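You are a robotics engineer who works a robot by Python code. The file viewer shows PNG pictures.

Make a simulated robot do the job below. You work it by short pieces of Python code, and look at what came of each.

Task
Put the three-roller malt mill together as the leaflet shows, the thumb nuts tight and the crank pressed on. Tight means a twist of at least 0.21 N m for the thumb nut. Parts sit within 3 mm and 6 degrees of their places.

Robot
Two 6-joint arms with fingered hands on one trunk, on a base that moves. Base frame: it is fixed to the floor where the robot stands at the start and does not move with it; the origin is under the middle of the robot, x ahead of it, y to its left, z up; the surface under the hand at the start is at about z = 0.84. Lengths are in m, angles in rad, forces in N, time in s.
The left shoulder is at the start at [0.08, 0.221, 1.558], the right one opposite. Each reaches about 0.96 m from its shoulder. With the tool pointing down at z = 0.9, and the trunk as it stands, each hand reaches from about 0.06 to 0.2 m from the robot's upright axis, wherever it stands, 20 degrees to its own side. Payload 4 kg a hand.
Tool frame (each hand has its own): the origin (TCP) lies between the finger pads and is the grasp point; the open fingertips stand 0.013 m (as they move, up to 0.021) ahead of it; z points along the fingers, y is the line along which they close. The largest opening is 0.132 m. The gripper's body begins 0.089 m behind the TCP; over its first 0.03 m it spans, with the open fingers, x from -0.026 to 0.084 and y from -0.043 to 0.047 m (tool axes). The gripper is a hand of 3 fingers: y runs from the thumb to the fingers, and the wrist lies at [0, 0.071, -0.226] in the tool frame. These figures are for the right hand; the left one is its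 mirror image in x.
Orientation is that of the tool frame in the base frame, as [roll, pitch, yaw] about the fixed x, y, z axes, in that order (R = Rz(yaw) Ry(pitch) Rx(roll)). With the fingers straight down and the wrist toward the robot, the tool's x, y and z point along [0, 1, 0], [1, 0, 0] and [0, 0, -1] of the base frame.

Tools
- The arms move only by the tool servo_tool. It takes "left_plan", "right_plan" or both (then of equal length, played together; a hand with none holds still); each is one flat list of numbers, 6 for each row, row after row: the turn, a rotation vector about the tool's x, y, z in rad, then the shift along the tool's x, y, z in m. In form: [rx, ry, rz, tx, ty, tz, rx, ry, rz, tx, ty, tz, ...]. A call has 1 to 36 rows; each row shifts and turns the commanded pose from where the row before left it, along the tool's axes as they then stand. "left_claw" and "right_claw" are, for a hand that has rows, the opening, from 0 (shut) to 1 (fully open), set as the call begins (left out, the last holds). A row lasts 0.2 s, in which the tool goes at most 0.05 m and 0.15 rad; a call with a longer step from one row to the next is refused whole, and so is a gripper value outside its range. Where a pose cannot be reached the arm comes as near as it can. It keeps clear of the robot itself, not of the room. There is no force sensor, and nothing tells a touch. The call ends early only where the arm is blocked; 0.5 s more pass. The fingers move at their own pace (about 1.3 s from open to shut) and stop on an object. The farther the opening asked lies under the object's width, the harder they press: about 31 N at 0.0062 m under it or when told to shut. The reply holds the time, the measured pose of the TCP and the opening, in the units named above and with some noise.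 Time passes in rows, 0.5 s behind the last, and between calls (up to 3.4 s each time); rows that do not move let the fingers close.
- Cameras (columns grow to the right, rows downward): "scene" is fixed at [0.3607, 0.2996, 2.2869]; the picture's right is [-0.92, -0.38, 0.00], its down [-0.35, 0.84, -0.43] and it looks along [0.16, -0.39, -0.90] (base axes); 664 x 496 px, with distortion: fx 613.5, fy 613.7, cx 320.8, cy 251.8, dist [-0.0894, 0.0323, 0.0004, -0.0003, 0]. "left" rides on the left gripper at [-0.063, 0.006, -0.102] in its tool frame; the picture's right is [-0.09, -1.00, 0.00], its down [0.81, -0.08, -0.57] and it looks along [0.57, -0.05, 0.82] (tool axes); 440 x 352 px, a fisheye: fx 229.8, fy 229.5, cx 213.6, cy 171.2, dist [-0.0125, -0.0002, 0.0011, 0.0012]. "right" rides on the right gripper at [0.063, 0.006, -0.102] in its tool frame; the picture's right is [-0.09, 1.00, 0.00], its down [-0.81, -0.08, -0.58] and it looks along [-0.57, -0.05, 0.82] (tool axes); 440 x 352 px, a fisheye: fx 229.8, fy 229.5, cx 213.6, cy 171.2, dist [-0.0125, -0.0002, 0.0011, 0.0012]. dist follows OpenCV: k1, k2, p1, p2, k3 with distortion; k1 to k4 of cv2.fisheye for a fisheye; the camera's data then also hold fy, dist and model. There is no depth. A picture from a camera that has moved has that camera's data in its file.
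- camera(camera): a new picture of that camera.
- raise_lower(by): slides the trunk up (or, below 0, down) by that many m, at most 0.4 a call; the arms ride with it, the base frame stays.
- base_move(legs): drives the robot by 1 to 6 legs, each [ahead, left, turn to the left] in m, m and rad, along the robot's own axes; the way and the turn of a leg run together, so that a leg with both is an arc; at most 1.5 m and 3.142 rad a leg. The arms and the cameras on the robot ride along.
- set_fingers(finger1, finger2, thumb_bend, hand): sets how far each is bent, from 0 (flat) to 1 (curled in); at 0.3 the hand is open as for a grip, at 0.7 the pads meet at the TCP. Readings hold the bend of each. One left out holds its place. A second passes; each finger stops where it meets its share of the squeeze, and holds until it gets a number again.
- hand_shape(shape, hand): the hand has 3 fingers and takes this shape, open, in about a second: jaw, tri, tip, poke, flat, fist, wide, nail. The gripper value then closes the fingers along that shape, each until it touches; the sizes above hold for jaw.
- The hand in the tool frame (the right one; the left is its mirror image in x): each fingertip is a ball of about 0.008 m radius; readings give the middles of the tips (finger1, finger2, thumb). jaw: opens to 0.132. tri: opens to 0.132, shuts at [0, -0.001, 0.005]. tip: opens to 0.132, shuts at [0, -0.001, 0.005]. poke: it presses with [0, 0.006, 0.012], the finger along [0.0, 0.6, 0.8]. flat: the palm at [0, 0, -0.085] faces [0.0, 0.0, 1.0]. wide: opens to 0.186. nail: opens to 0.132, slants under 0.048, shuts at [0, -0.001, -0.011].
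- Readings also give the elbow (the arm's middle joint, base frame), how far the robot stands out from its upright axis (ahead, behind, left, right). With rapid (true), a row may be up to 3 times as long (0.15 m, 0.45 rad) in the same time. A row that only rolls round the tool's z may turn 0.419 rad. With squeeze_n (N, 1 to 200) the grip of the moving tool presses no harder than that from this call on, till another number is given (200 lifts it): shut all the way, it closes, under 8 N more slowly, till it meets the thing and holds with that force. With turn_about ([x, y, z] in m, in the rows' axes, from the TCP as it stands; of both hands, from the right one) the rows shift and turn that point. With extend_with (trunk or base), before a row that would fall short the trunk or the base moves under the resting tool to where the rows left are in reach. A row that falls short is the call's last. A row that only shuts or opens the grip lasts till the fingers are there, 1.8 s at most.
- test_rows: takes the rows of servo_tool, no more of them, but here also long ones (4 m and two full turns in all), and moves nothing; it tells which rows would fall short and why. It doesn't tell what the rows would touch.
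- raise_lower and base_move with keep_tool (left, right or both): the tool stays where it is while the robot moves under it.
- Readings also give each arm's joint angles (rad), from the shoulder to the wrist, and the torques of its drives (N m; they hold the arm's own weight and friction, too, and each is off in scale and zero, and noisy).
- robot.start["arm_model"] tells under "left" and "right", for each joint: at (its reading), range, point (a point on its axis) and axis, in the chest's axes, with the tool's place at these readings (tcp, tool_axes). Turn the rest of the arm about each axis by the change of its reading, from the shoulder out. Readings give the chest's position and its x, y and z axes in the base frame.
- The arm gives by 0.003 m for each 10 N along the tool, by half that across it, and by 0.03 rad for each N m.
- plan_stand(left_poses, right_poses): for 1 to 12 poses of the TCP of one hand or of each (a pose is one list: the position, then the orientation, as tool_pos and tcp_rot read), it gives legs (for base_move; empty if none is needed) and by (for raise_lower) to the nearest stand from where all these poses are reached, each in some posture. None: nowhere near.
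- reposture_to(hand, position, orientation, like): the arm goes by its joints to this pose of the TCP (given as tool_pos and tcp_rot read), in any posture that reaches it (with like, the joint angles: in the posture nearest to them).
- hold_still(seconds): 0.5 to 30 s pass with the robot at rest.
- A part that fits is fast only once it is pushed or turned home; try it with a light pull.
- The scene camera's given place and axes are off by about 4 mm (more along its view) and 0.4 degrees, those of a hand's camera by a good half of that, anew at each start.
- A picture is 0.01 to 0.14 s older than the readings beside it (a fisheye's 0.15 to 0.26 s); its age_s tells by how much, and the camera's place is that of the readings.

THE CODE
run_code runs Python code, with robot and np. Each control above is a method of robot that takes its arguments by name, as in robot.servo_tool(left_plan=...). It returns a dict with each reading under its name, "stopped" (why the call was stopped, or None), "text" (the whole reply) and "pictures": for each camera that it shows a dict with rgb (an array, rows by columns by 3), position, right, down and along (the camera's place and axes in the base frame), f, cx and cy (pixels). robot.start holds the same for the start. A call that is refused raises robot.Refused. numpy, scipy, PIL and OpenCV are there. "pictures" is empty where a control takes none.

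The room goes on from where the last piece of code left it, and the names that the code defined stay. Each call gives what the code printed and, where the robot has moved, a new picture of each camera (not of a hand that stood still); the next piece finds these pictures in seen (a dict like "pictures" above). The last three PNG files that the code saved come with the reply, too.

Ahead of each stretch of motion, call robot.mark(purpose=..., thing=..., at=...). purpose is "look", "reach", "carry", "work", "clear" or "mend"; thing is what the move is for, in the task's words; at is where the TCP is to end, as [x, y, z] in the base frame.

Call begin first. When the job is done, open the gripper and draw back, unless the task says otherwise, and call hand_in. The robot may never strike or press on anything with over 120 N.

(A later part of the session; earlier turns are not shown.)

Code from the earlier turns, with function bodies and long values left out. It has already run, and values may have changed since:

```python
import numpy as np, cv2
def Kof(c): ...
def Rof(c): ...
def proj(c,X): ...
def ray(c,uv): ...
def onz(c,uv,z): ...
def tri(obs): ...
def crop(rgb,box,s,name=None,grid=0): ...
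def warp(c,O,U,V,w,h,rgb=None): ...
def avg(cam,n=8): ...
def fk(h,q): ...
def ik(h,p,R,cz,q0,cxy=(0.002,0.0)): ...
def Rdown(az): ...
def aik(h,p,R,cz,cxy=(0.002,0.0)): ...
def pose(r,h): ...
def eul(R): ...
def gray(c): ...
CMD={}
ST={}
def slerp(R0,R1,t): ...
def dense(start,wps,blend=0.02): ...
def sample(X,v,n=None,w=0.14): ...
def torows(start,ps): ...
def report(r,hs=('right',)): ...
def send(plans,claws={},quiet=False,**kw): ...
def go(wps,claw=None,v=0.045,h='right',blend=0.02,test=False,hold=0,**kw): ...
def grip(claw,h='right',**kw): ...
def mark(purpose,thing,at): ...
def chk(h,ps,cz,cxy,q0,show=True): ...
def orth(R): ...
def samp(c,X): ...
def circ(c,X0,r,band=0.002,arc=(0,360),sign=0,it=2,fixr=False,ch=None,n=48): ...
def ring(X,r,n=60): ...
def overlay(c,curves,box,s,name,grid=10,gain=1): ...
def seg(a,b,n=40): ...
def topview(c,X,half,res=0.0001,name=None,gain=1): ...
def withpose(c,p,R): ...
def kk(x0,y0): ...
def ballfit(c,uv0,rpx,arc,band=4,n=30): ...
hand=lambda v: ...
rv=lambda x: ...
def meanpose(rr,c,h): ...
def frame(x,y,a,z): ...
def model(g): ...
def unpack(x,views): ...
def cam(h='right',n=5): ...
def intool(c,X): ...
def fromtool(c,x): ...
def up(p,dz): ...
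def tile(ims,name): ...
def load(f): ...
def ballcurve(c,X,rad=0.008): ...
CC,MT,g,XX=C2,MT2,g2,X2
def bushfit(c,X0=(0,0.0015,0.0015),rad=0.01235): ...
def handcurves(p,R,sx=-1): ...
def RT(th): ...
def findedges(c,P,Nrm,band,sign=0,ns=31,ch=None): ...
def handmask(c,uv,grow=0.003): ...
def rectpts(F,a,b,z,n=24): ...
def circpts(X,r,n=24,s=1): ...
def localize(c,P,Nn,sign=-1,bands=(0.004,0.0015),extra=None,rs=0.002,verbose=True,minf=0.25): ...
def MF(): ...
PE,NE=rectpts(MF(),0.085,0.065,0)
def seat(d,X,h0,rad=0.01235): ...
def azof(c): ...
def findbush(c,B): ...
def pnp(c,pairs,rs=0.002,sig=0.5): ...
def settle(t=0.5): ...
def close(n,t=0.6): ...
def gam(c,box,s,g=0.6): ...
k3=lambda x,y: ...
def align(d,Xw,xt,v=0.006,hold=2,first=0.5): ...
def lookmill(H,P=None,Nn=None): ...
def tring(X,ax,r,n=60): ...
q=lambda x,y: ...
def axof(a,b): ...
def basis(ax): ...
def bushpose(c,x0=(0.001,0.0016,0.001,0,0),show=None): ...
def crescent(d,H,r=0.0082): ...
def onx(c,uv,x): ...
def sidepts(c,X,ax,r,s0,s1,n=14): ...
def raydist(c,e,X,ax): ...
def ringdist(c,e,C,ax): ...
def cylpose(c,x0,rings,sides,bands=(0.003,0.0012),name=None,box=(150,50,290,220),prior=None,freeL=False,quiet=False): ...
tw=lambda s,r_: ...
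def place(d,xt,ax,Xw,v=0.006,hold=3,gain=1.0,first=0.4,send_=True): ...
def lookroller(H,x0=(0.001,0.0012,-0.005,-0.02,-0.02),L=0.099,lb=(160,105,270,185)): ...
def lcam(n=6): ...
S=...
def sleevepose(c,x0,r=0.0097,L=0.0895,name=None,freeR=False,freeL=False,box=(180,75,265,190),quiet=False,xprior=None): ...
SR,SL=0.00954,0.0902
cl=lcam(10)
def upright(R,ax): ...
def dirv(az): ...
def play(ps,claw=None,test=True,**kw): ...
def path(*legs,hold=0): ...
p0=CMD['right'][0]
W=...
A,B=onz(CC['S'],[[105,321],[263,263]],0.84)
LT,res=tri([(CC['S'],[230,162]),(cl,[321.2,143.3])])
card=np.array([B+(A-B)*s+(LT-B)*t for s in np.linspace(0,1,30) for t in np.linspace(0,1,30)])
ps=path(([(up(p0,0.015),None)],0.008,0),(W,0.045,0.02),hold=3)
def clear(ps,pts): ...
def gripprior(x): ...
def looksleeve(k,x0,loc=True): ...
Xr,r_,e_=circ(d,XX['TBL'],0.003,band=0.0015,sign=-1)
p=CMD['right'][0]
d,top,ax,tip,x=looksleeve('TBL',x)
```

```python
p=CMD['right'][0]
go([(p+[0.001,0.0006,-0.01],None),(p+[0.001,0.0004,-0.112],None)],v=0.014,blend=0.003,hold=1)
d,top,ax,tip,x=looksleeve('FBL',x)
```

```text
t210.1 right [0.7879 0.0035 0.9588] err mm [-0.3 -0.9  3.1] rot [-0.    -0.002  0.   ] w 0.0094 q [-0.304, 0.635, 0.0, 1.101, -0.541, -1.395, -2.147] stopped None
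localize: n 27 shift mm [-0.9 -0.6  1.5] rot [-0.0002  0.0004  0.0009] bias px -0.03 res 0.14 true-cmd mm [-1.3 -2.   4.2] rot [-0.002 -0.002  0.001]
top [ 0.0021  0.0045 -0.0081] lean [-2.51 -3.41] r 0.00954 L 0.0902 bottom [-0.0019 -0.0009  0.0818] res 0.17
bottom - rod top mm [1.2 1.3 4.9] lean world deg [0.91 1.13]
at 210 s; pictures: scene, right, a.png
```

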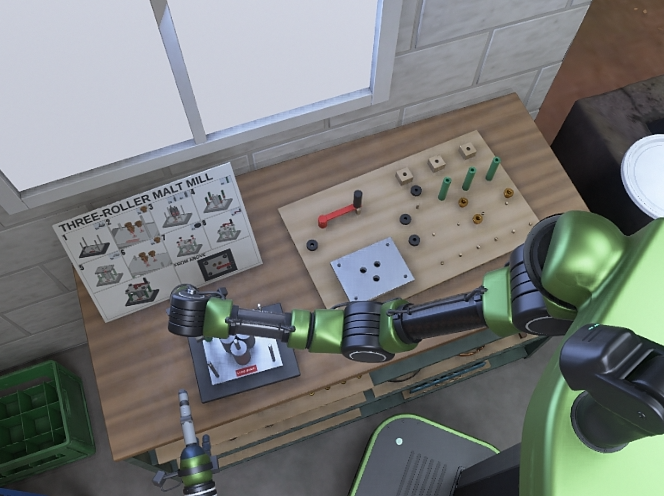

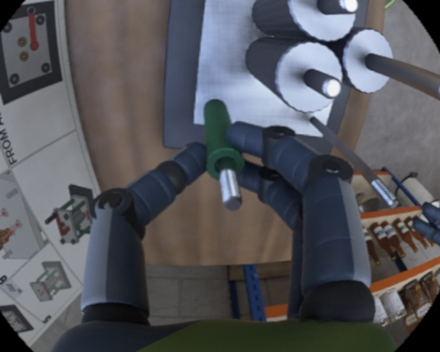

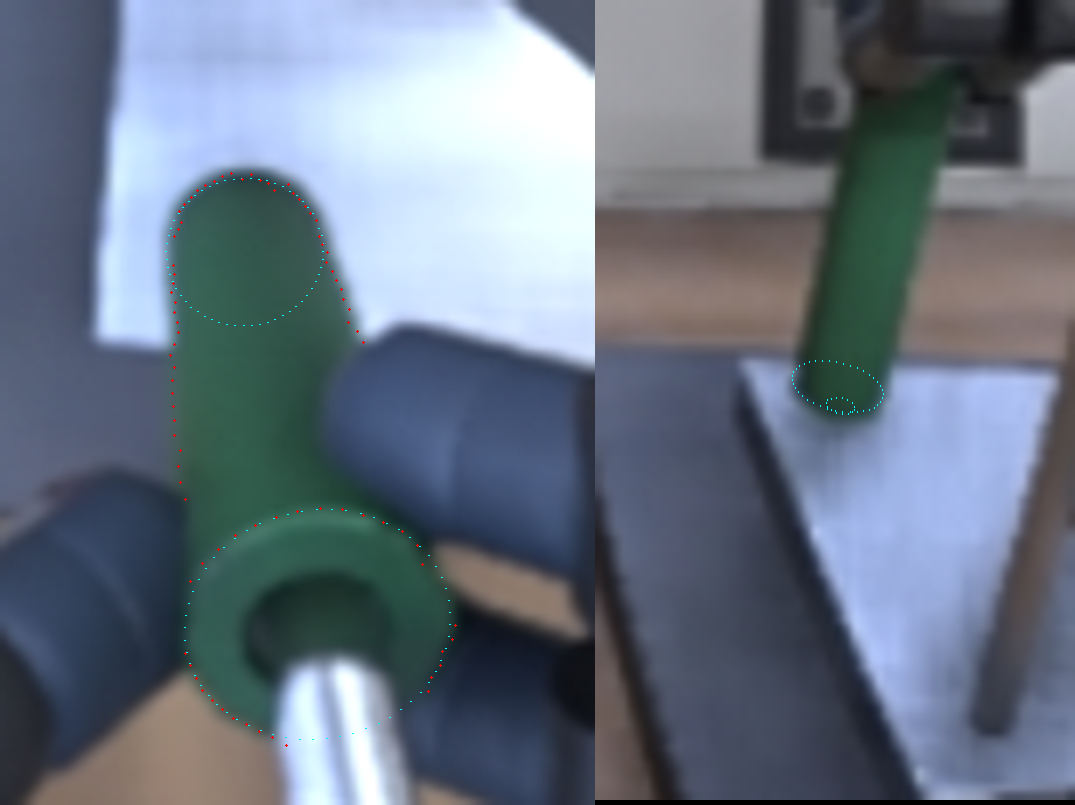

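```python
def retreat_to(hs,az,thing,at,claw=0.30,zc=1.04,via=None,rise=0.03,extra=[]):
    p=CMD['right'][0]; u=(hs-p)*[1,1,0]; u/=np.linalg.norm(u)
    W=[(np.r_[p[:2],zc-0.015],None),(np.r_[(p+u*0.035)[:2],zc+0.01],None)]+extra+[(np.r_[(hs-u*0.07)[:2],max(hs[2]+0.06,1.0)],Rdown(az+6)),(up(hs,0.03),Rdown(az)),(hs,Rdown(az))]
    ps=path(([(up(p,rise),None)],0.016,0),(W,0.045,0.02),hold=2)
    mark('reach',thing,at); return play(ps,claw)
def findsleeve(Sg):
    c=cam('right'); X,r,e=circ(c,Sg,0.0095,band=0.004,ch=(1,-1,-0.3),fixr=True,it=3); xt=intool(c,X); dn_=c['tp'][1].T@np.array([0,0,-1.])
    o=sleevepose(c,np.r_[xt,0,0],SR,SL,name='a.png',xprior=lambda x:np.r_[(x[2]-xt[2])/0.0005])
    return c,fromtool(c,o[0])
mark('clear','green sleeve',up(CMD['right'][0],0.08))
grip(0.28)
hs=up(S[1],0.018)+[0.001,0.001,0]
retreat_to(hs,66,'green sleeve',up(S[1],-0.005))
c,X=findsleeve(S[1]); print(X,intool(c,X))
cl=lcam(); overlay(cl,[ring(up(XX['FBL'],0.0902),SR),ring(XX['FBL'],SR)],(130,80,290,230),5,None,0,gain=1.2).rotate(90,expand=True).save('b.png')
```

```text
t211.3 right [0.7893 0.0043 0.9571] err mm [ 1.1 -0.1  1.4] rot [ 0.001 -0.002  0.   ] w 0.0375 q [-0.305, 0.635, 0.0, 1.105, -0.541, -1.395, -2.145] stopped None
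t217.2 right [ 0.3883 -0.5894  0.9632] err mm [ 2.3 -1.4  0.7] rot [ 0.002 -0.003 -0.001] w 0.0397 q [1.016, 0.243, 0.0, 1.721, -0.555, -1.531, -2.272] stopped None
top [0.0026 0.0014 0.0176] lean [-0.16 -0.27] r 0.00954 L 0.0902 bottom [0.0023 0.001  0.1078] res 0.12
[ 0.3863 -0.5868  0.9454] [0.0026 0.0014 0.0176]
at 217 s; pictures: scene, right, a.png, b.png
```

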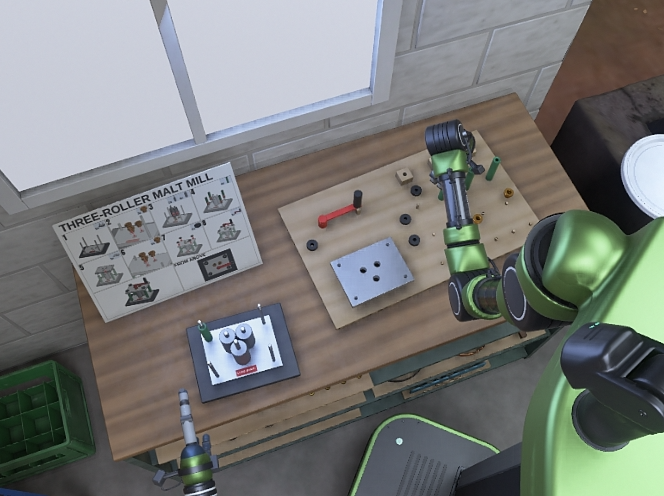

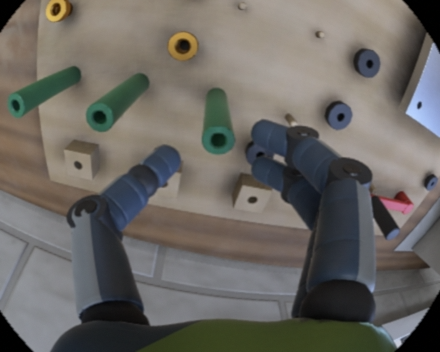

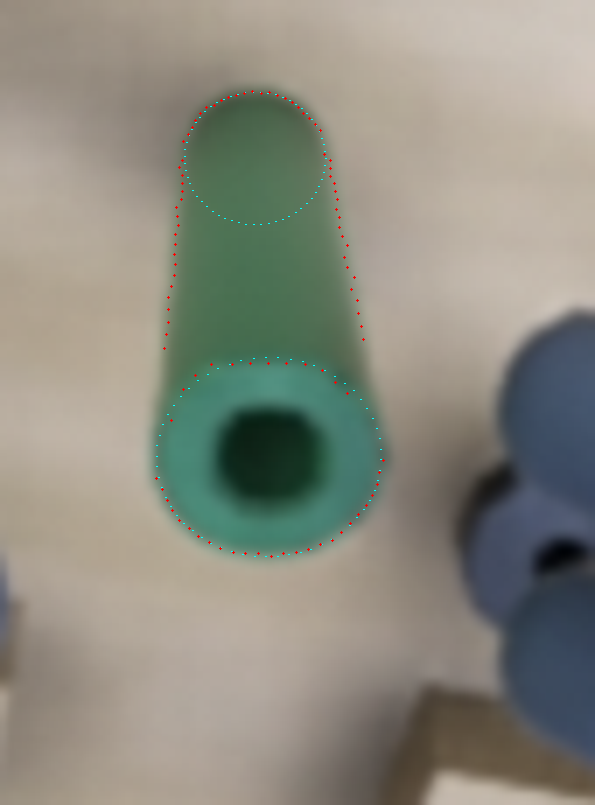

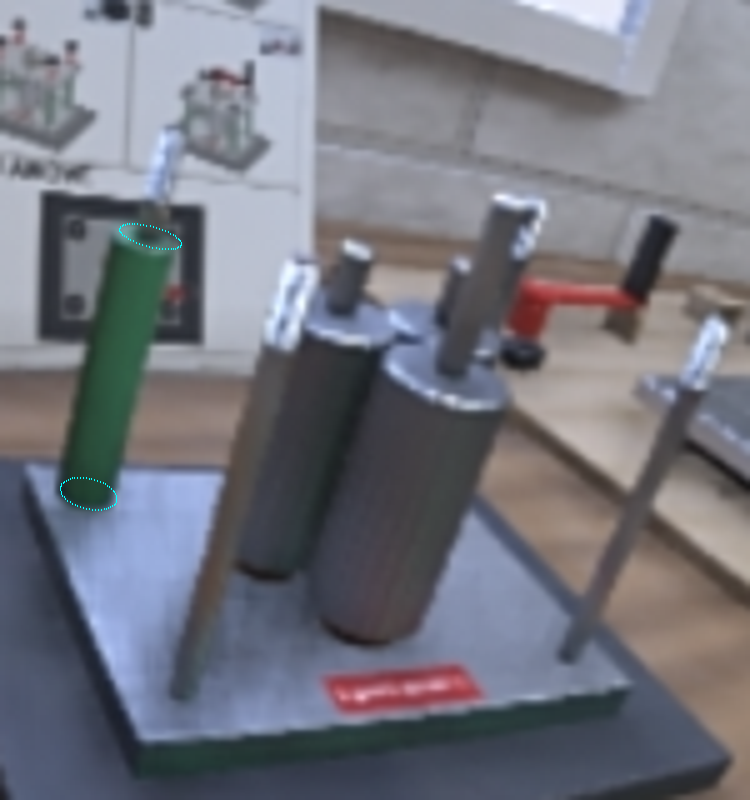

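```python
align(c,X,[0.0002,0.0033,-0.005],v=0.012,hold=0)
close(12)
c=cam('right')
top,ax,tip,x=sleevepose(c,(0.0003,0.004,-0.005,0,-0.03),SR,SL,name='a.png'); x=x[:5]
r=ST['r']; pl,Rl=pose(r,'left'); print('left',pl,Rl,(pl+np.array(r['left_fingertips'])@Rl.T))
def carry_sleeve(k,az,zb=1.008,via=None):
    p0=CMD['right'][0]; R=upright(Rdown(az),ax); ph=up(XX[k],0.006)-R@tip-np.array([0,-0.0008,0.0012])
    u=(ph-p0)*[1,1,0]; u/=np.linalg.norm(u); zt=ph[2]+zb-1.0034
    W=[(up(p0,0.07),None),(np.r_[(p0+u*0.15)[:2],1.07],slerp(CMD['right'][1],R,0.25)),(np.r_[(ph-u*0.2)[:2],zt],slerp(CMD['right'][1],R,0.85)),(np.r_[(ph-u*0.02)[:2],zt],R),(ph,R)]
    return path(([(up(p0,0.025),None)],0.012,0),(W,0.045,0.015),hold=3)
ps=carry_sleeve('TFL',158,zb=1.026); print(len(ps),robot.test_rows(right_plan=torows(CMD['right'],ps))['text'])
print(np.array([p+R@tip for p,R in ps[-12:]]))
```

```text
move mm [ -2.9  -0.7 -22.6]
t218.3 right [ 0.3851 -0.589   0.9395] err mm [ 2.  -0.3 -0.4] rot [ 0.004 -0.002  0.001] w 0.0397 q [1.025, 0.225, 0.0, 1.677, -0.553, -1.475, -2.246] stopped None
w 0.011 [[0.0117, 0.0131, 0.0052], [-0.0119, 0.0133, 0.005], [0.0003, -0.0124, 0.0035]]
top [ 0.001   0.0034 -0.0082] lean [-0.65 -1.87] r 0.00954 L 0.0902 bottom [-0.0001  0.0005  0.082 ] res 0.10
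left [0.6918 0.2042 1.0261] [[-0.7992 -0.2709  0.5365]
 [-0.6008  0.3853 -0.7004]
 [-0.017  -0.8821 -0.4707]] [[0.684  0.2362 0.9588]
 [0.6652 0.2224 0.9579]
 [0.714  0.1728 1.0907]]
26 every row is in reach
right fingertips at the last pose, as now bent (base frame): [[0.71, 0.073, 1.082], [0.718, 0.095, 1.082], [0.737, 0.075, 1.083]]
[[ 0.5841 -0.1916  1.0151]
 [ 0.6043 -0.1519  1.0192]
 [ 0.6245 -0.1122  1.0233]
 [ 0.6448 -0.0724  1.0247]
 [ 0.6652 -0.0325  1.0248]
 [ 0.6856  0.0074  1.0248]
 [ 0.706   0.0473  1.0248]
 [ 0.7181  0.0709  1.0134]
 [ 0.7227  0.0797  1.0022]
 [ 0.7227  0.0797  1.0022]
 [ 0.7227  0.0797  1.0022]
 [ 0.7227  0.0797  1.0022]]
at 221 s; pictures: scene, right, a.png
```

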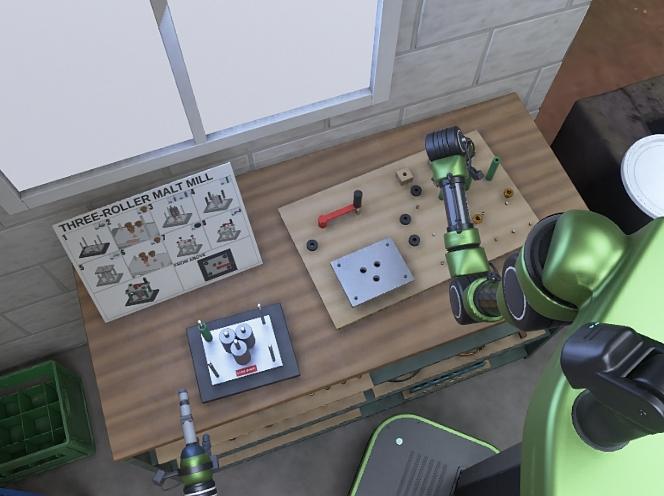

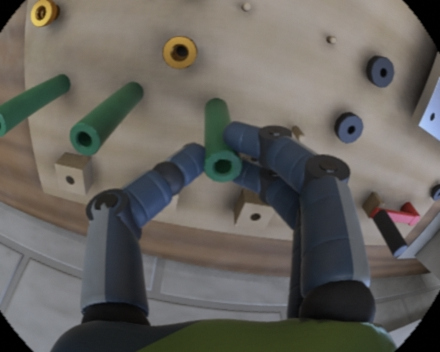

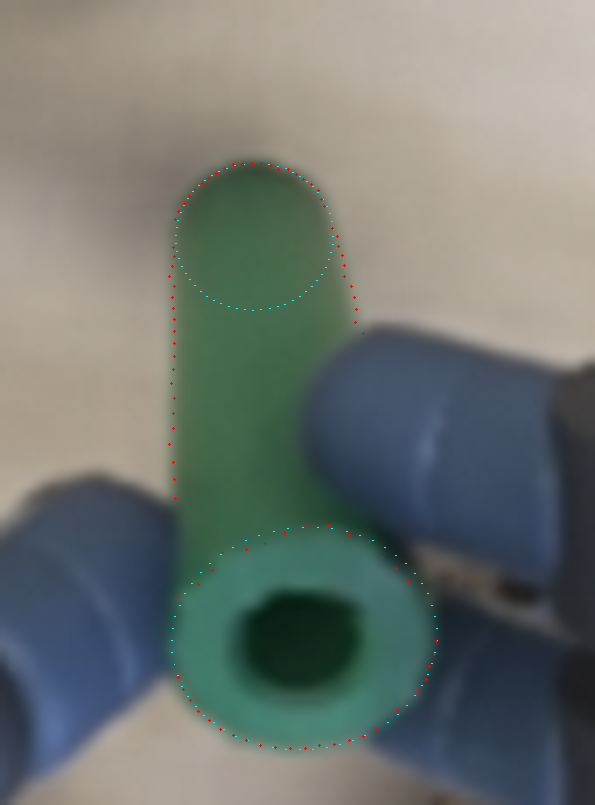

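```python
mark('carry','green sleeve',up(XX['FFL'],0.085))
play(ps)
d,top,ax,tip,x=looksleeve('TFL',x)
```

```text
t226.7 right [0.7252 0.0781 1.0864] err mm [-0.7 -1.3  2.3] rot [ 0.    -0.003  0.001] w 0.0109 q [-0.456, 0.585, 0.0, 1.578, -0.487, -1.663, -2.48] stopped None
localize: n 52 shift mm [-0.5  0.2 -0.8] rot [ 0.0001  0.0001 -0.    ] bias px 0.04 res 0.07 true-cmd mm [-0.7 -1.4  1.9] rot [-0.    -0.003 -0.   ]
top [ 0.0014  0.0032 -0.0087] lean [-1.02 -2.92] r 0.00954 L 0.0902 bottom [-0.0002 -0.0014  0.0814] res 0.10
bottom - rod top mm [ 1.4 -1.1  7.2] lean world deg [ 1.31 -0.06]
at 227 s; pictures: scene, right, a.png
```

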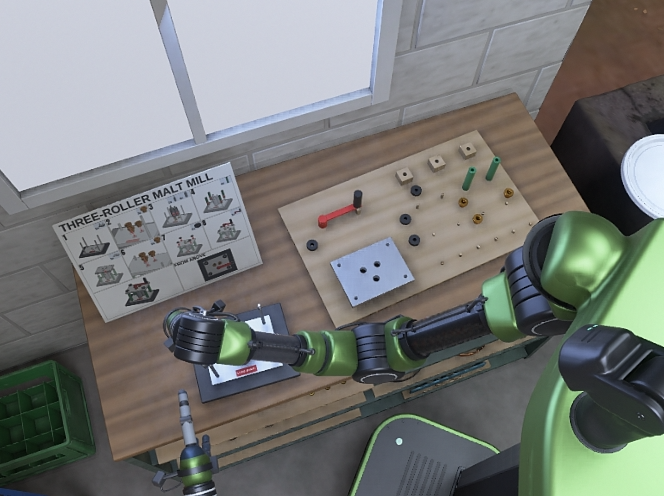

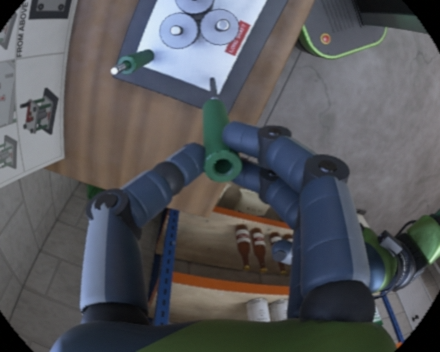

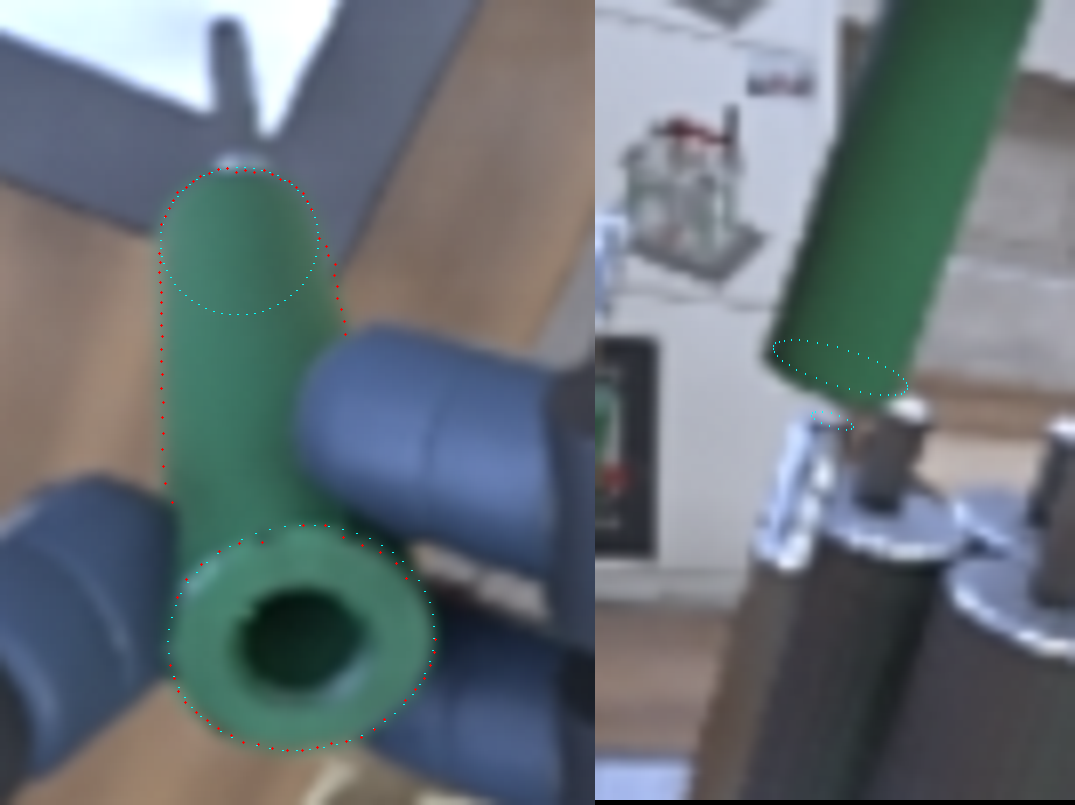

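```python
def aim(d,xt,ax,Xw):
    "commanded pose that puts tool point xt at Xw with ax straight down"
    p,R=d['tp']; p0,Rc=CMD['right']; Q=upright(R,ax)@R.T if ax is not None else np.eye(3)
    P0=p0+Rc@xt; R1=Q@Rc; return P0+(np.array(Xw)-fromtool(d,xt))-R1@xt,R1
p1,R1=aim(d,tip,ax,up(XX['TFL'],0.0035)+[0.0003,0,0])
play(path(([(p1,R1),(up(p1,-0.013),R1)],0.004,0.001),hold=1))
d,top,ax,tip,x=looksleeve('TFL',x)
```

```text
t228.4 right [0.7272 0.0783 1.0689] err mm [ 0.5 -2.1  1.6] rot [-0.002 -0.007  0.001] w 0.0104 q [-0.452, 0.581, 0.0, 1.532, -0.476, -1.639, -2.463] stopped None
localize: n 51 shift mm [-1.  -0.7  0.3] rot [-0.0001  0.0001 -0.    ] bias px -0.03 res 0.05 true-cmd mm [-0.2 -2.4  2.5] rot [-0.002 -0.006 -0.   ]
top [ 0.0015  0.0021 -0.0088] lean [-1.37 -1.06] r 0.00954 L 0.0902 bottom [-0.0006  0.0005  0.0814] res 0.10
bottom - rod top mm [-0.5 -0.1 -8.8] lean world deg [-1.47  0.89]
at 228 s; pictures: scene, right, a.png
```

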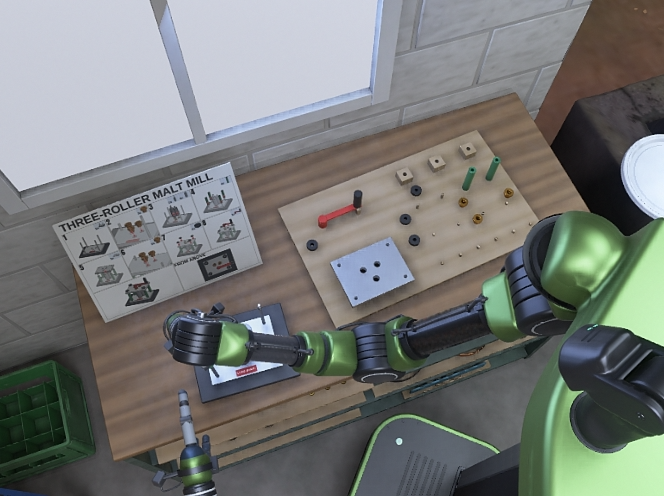

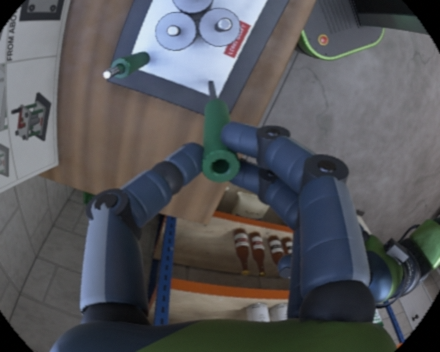

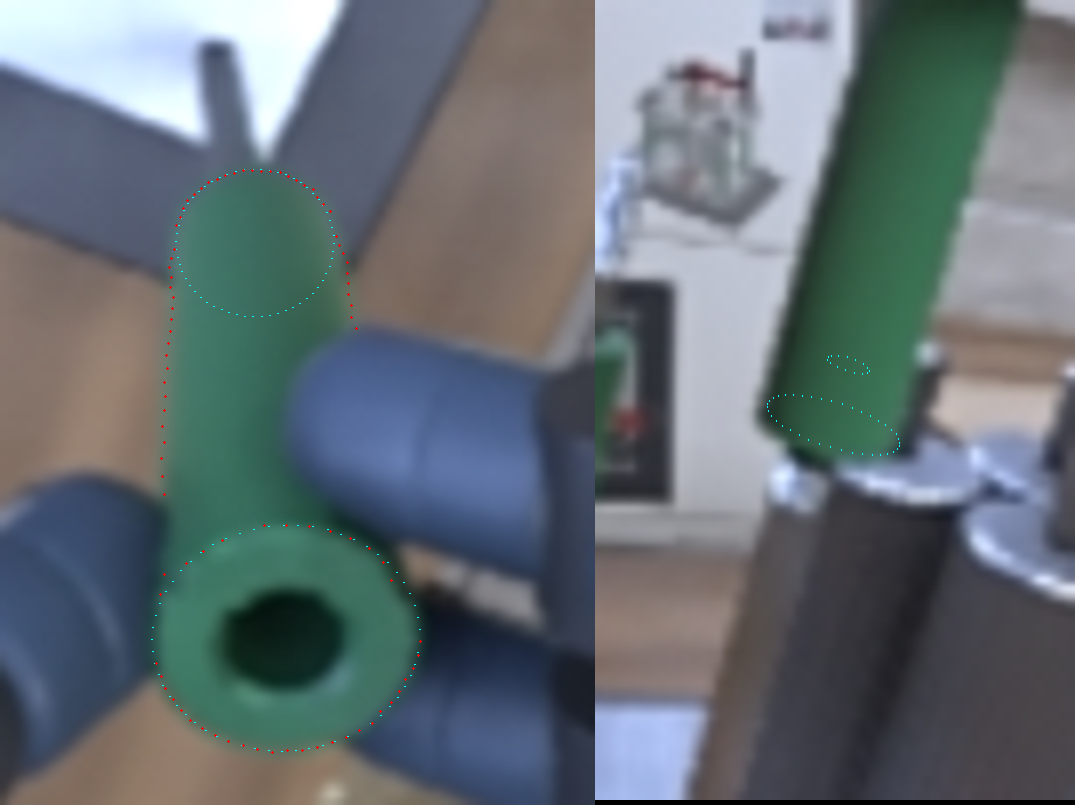

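```python
def slide(k,d,top,tip,gap=0.0022):
    p=CMD['right'][0]; tw=fromtool(d,(top*0.85+tip*0.15)); dxy=(XX['T'+k]-tw)*[1,1,0]; dz=XX['F'+k][2]+gap-fromtool(d,tip)[2]
    print('slide',(dxy*1000).round(1),dz)
    go([(p+dxy+[0,0,-0.012],None),(p+dxy+[0,0,dz],None)],v=0.014,blend=0.003,hold=1)
slide('FL',d,top,tip)
d,top,ax,tip,x=looksleeve('FFL',x)
```

```text
slide [-1.4  1.3 -0. ] -0.11313441936771595
t230.8 right [0.726  0.0792 0.9576] err mm [ 0.7 -2.5  3.4] rot [-0.001 -0.005  0.001] w 0.0097 q [-0.456, 0.49, 0.0, 1.342, -0.485, -1.391, -2.334] stopped None
localize: n 43 shift mm [-1.2 -1.5  3.2] rot [ 0.0002  0.0002 -0.0006] bias px -0.04 res 0.07 true-cmd mm [-0.2 -3.6  6.1] rot [-0.002 -0.006  0.   ]
top [ 0.002   0.0028 -0.0089] lean [-2.39 -2.52] r 0.00954 L 0.0902 bottom [-0.0017 -0.0011  0.0811] res 0.12
bottom - rod top mm [-0.   0.4  6. ] lean world deg [0.27 1.33]
at 231 s; pictures: scene, right, a.png
```

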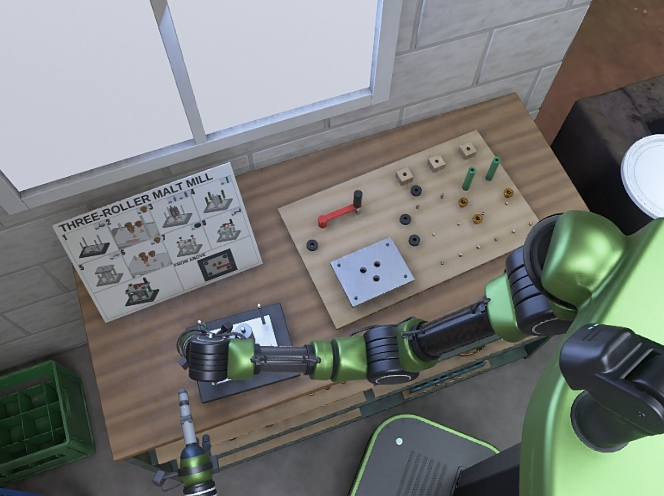

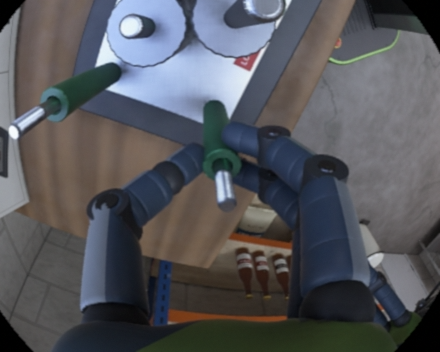

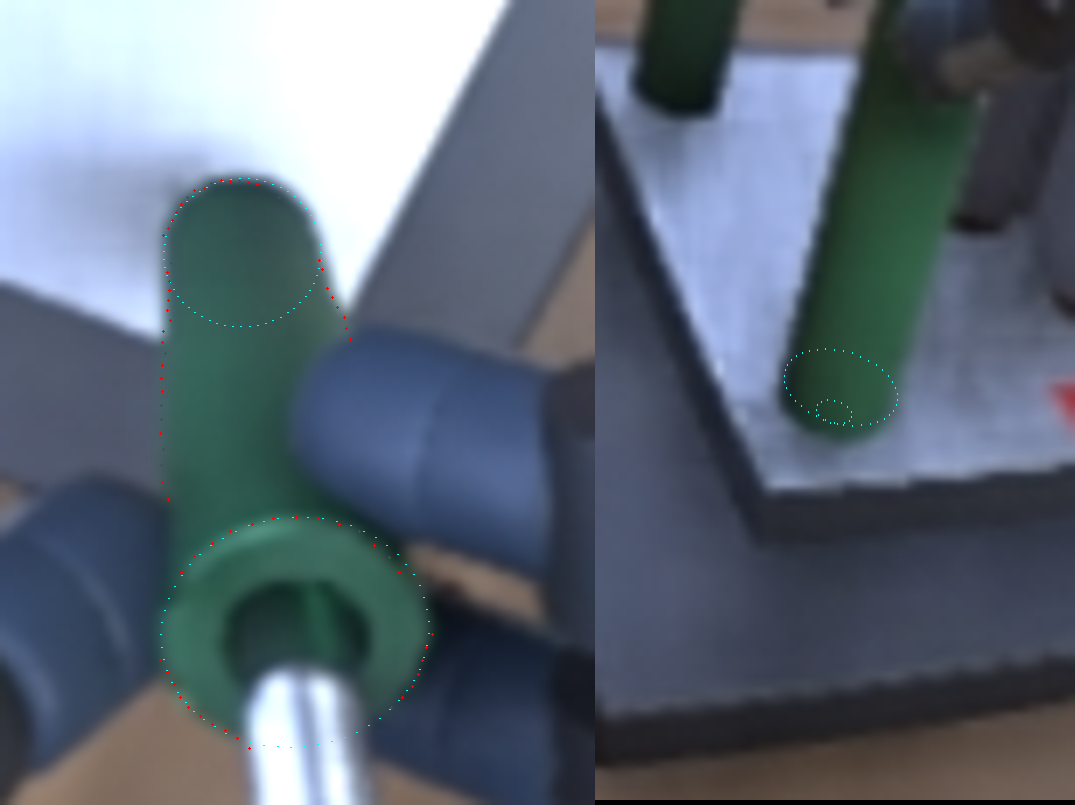

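```python
mark('clear','green sleeve',up(CMD['right'][0],0.08))
grip(0.28)
hs=up(S[2],0.018)+[0.000,0.002,0]
retreat_to(hs,58,'green sleeve',up(S[2],-0.005),zc=1.045,extra=[(np.array([0.62,-0.11,1.055]),Rdown(130))])
c,X=findsleeve(S[2]); print(X,intool(c,X))
```

```text
t232.0 right [0.7259 0.0814 0.9572] err mm [ 0.6 -0.3  3. ] rot [ 0.001 -0.005  0.001] w 0.0371 q [-0.456, 0.49, 0.0, 1.34, -0.485, -1.389, -2.33] stopped None
t238.5 right [ 0.3353 -0.64    0.964 ] err mm [1.3 0.  1.5] rot [-0.     0.003 -0.001] w 0.0398 q [1.154, 0.316, 0.0, 1.618, -0.562, -1.504, -2.253] stopped None
top [-0.0016 -0.0018  0.0182] lean [-0.05  0.14] r 0.00954 L 0.0902 bottom [-0.0016 -0.0015  0.1084] res 0.14
[ 0.3353 -0.6422  0.9453] [-0.0016 -0.0018  0.0182]
at 239 s; pictures: scene, right, a.png
```

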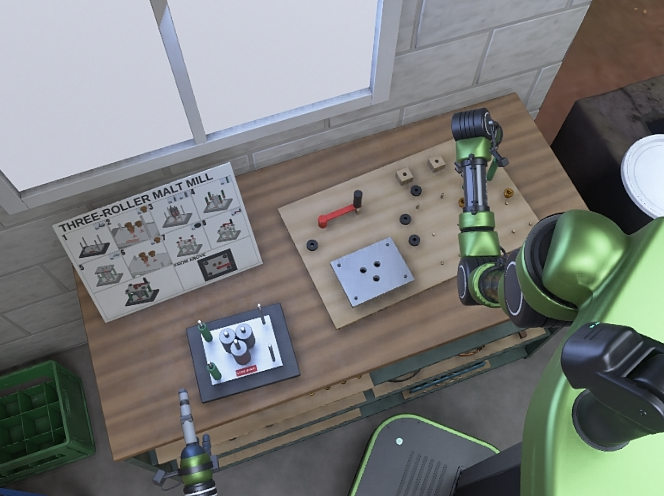

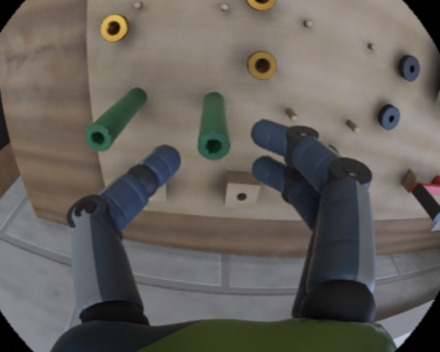

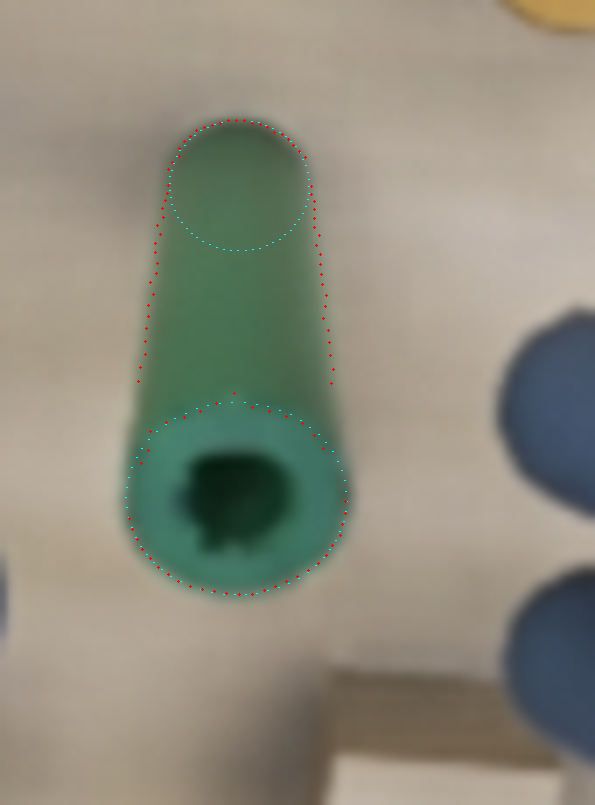

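```python
align(c,X,[0.0002,0.003,-0.005],v=0.012,hold=0)
close(12)
c=cam('right')
top,ax,tip,x=sleevepose(c,(0.0003,0.004,-0.005,0,-0.03),SR,SL,name='a.png'); x=x[:5]
for az in (140,150,155,160):
    ps=carry_sleeve('TFR',az,zb=1.012); t=robot.test_rows(right_plan=torows(CMD['right'],ps))['text']; print(az,len(ps),t[:300])
    if 'every row' in t: break
if 'every row' in t and az<=150 and abs(x[3:]).max()<0.09:
    mark('carry','green sleeve',up(XX['FFR'],0.085)); play(ps)
    d,top,ax,tip,x=looksleeve('TFR',x)
```

```text
move mm [ -1.1  -5.  -23.2]
t239.7 right [ 0.3339 -0.6435  0.9396] err mm [1.  1.5 0.3] rot [-0.     0.003 -0.001] w 0.0398 q [1.157, 0.312, 0.0, 1.555, -0.564, -1.447, -2.22] stopped None
w 0.0109 [[0.0115, 0.0127, 0.0049], [-0.0119, 0.0136, 0.0048], [-0.0002, -0.0123, 0.0039]]
top [ 0.001   0.0032 -0.0078] lean [-0.71 -1.66] r 0.00954 L 0.0902 bottom [-0.0001  0.0005  0.0823] res 0.11
140 25 every row is in reach
right fingertips at the last pose, as now bent (base frame): [[0.602, -0.007, 1.082], [0.617, 0.012, 1.082], [0.63, -0.015, 1.082]]
t248.0 right [ 0.6213 -0.0062  1.0856] err mm [2.  0.5 1.2] rot [ 0.    -0.002 -0.001] w 0.0108 q [-0.41, 0.332, 0.0, 2.0, -0.639, -1.92, -2.393] stopped None
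localize: n 50 shift mm [-0.5 -0.8 -0.5] rot [-0.0002  0.0003  0.0005] bias px 0.01 res 0.11 true-cmd mm [ 1.2 -0.1  0.4] rot [-0.001 -0.001  0.   ]
top [ 0.0005  0.0023 -0.0079] lean [-0.44 -0.32] r 0.00954 L 0.0902 bottom [-0.0002  0.0018  0.0823] res 0.15
bottom - rod top mm [0.4 1.4 5.3] lean world deg [-1.15  0.57]
at 248 s; pictures: scene, right, a.png
```

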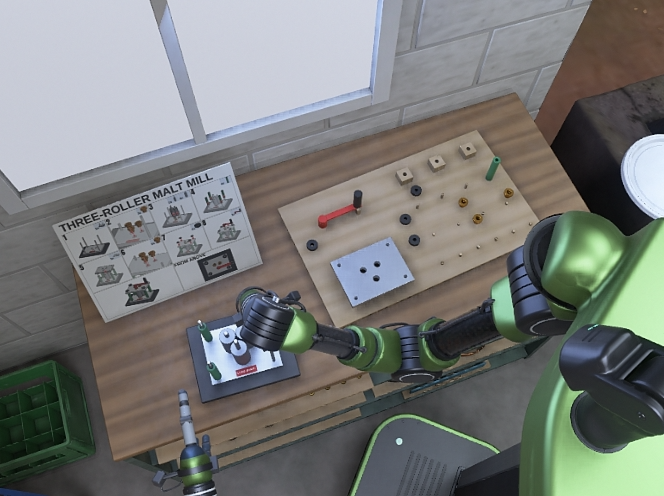

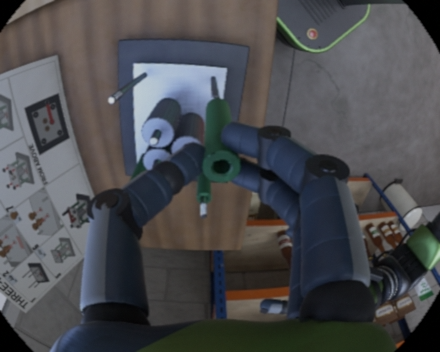

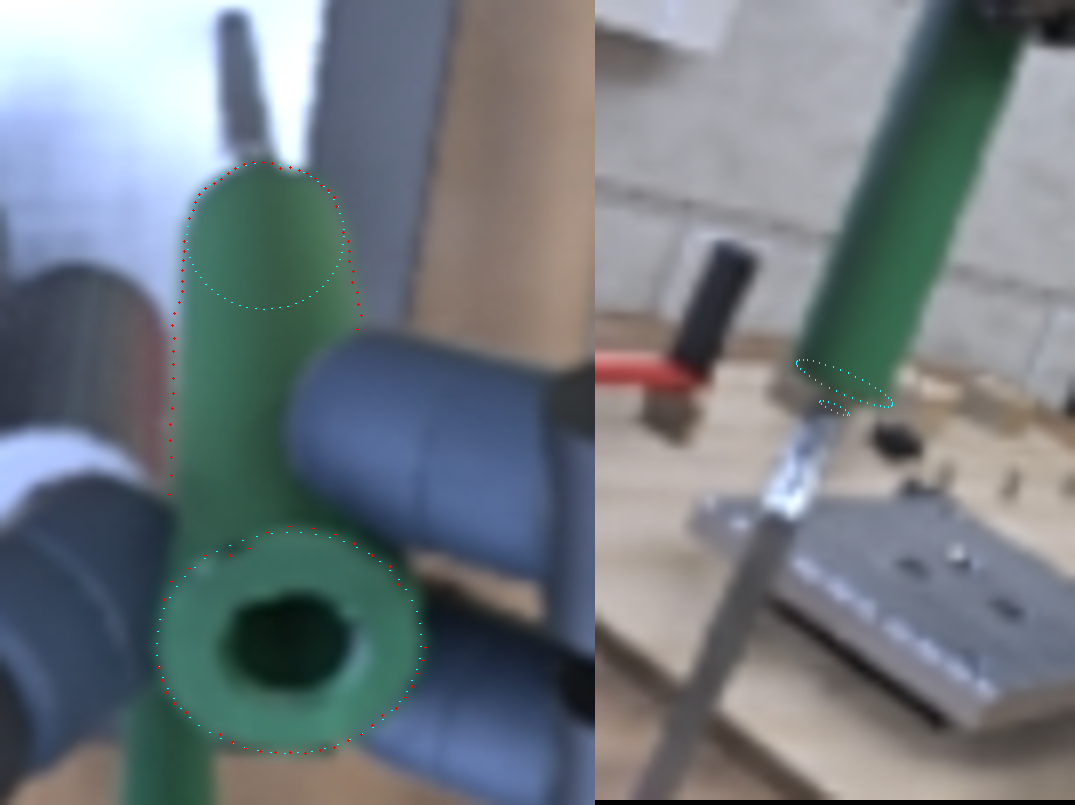

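```python
p1,R1=aim(d,tip,None,up(XX['TFR'],0.0035)+[0.0005,0,0])
play(path(([(p1,R1),(up(p1,-0.013),R1)],0.004,0.001),hold=2))
d,top,ax,tip,x=looksleeve('TFR',x)
```

```text
t249.7 right [ 0.6212 -0.0093  1.0707] err mm [ 1.8 -1.2  1.1] rot [-0.001 -0.001 -0.001] w 0.0108 q [-0.408, 0.304, 0.0, 1.99, -0.63, -1.89, -2.37] stopped None
localize: n 49 shift mm [-1.7 -0.2 -0.7] rot [-0.0001  0.0006 -0.0001] bias px 0.02 res 0.10 true-cmd mm [-0.5 -0.8  1. ] rot [-0.002  0.    -0.001]
top [ 0.0013  0.0023 -0.0088] lean [-1.19 -0.45] r 0.00954 L 0.0902 bottom [-0.0006  0.0016  0.0813] res 0.15
bottom - rod top mm [-0.9 -0.5 -8. ] lean world deg [-0.63  1.04]
at 250 s; pictures: scene, right, a.png
```

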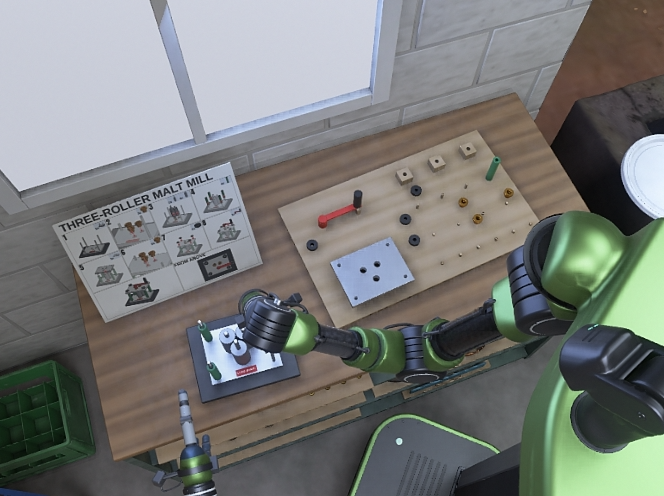

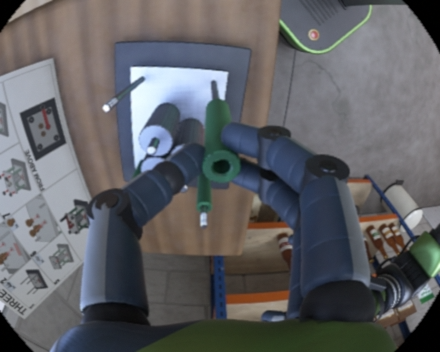

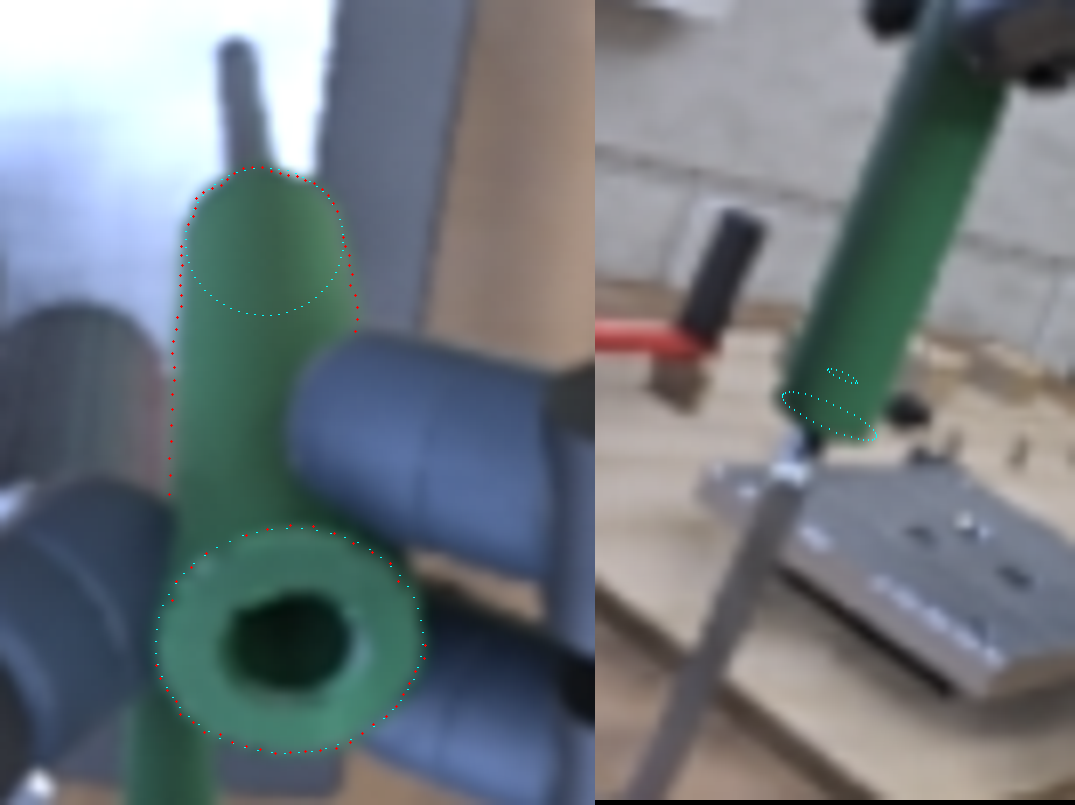

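```python
slide('FR',d,top,tip,gap=0.0015)
d,top,ax,tip,x=looksleeve('FFR',x)
```

```text
slide [ 0.1  1.9 -0. ] -0.1145973391608669
t252.2 right [ 0.6198 -0.0061  0.9572] err mm [0.4 0.  2.2] rot [-0.001 -0.001 -0.001] w 0.0108 q [-0.414, 0.173, 0.0, 1.803, -0.597, -1.634, -2.182] stopped None
localize: n 39 shift mm [-1.9 -1.   1.9] rot [-0.      0.0003 -0.0009] bias px -0.06 res 0.09 true-cmd mm [-1.4 -1.2  4.2] rot [-0.002 -0.    -0.001]
top [ 0.0009  0.0024 -0.0078] lean [-2.03 -1.65] r 0.00954 L 0.0902 bottom [-0.0023 -0.0002  0.0823] res 0.19
bottom - rod top mm [0.9 1.1 3.6] lean world deg [0.87 0.9 ]
at 252 s; pictures: scene, right, a.png
```

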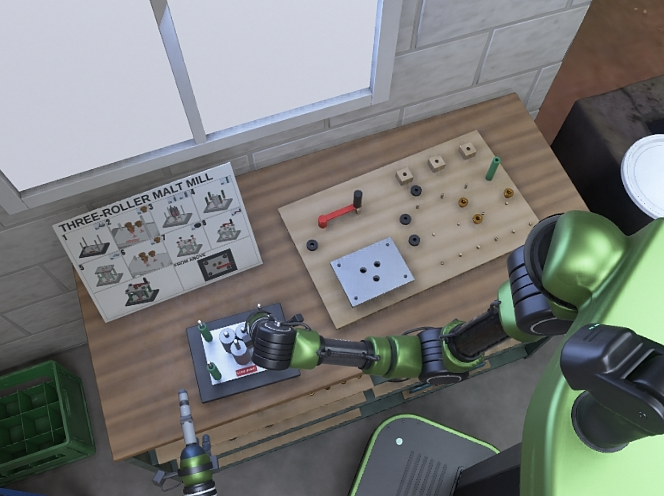

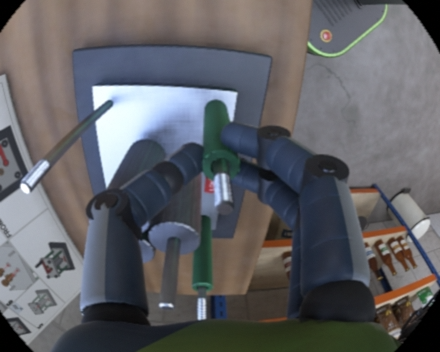

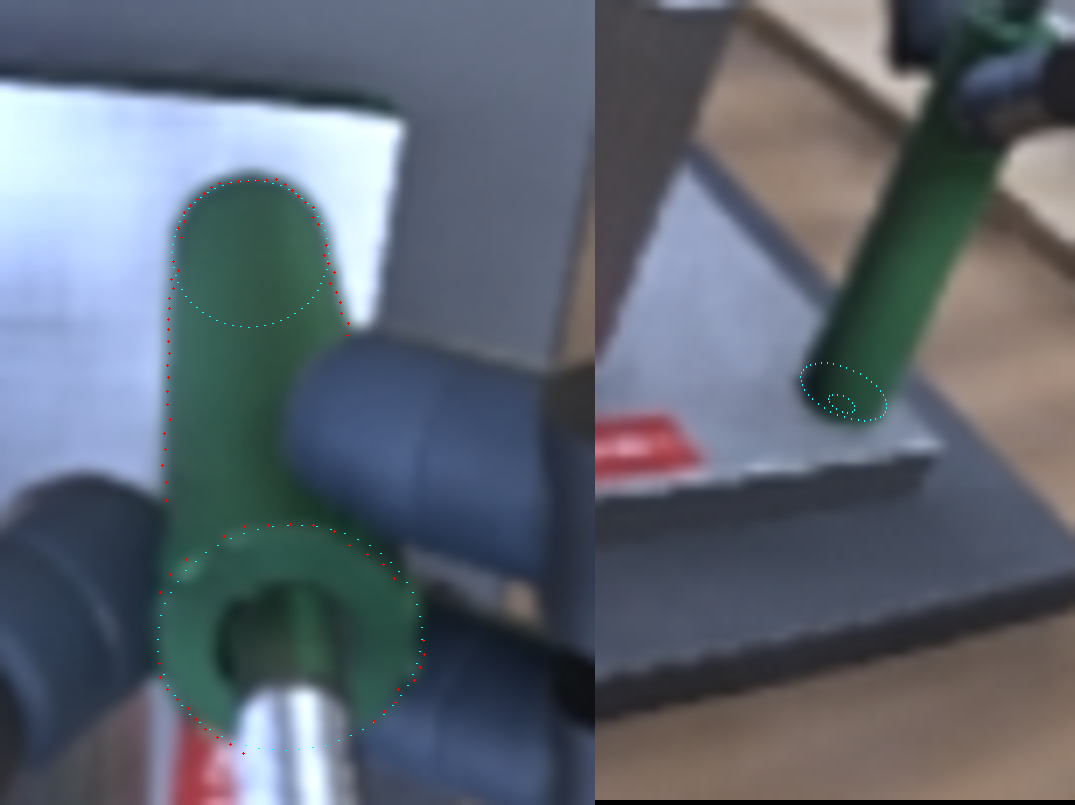

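```python
mark('clear','green sleeve',up(CMD['right'][0],0.08))
grip(0.25)
hs=up(S[3],0.018)+[-0.001,-0.002,0]
retreat_to(hs,56,'green sleeve',up(S[3],-0.005),zc=1.035)
c,X=findsleeve(S[3]); print(X,intool(c,X))
```

```text
t253.5 right [ 0.6208 -0.0052  0.9572] err mm [1.4 0.9 2.2] rot [ 0.    -0.001  0.001] w 0.0325 q [-0.415, 0.175, 0.0, 1.803, -0.597, -1.634, -2.18] stopped None
t259.6 right [ 0.2842 -0.7005  0.9634] err mm [3.2 0.5 0.9] rot [ 0.    -0.003  0.007] w 0.0389 q [1.286, 0.426, 0.0, 1.452, -0.517, -1.405, -2.311] stopped None
top [0.0038 0.004  0.0148] lean [-0.78  0.01] r 0.00954 L 0.0902 bottom [0.0025 0.004  0.105 ] res 0.11
[ 0.2826 -0.6947  0.9486] [0.0038 0.004  0.0148]
at 260 s; pictures: scene, right, a.png
```

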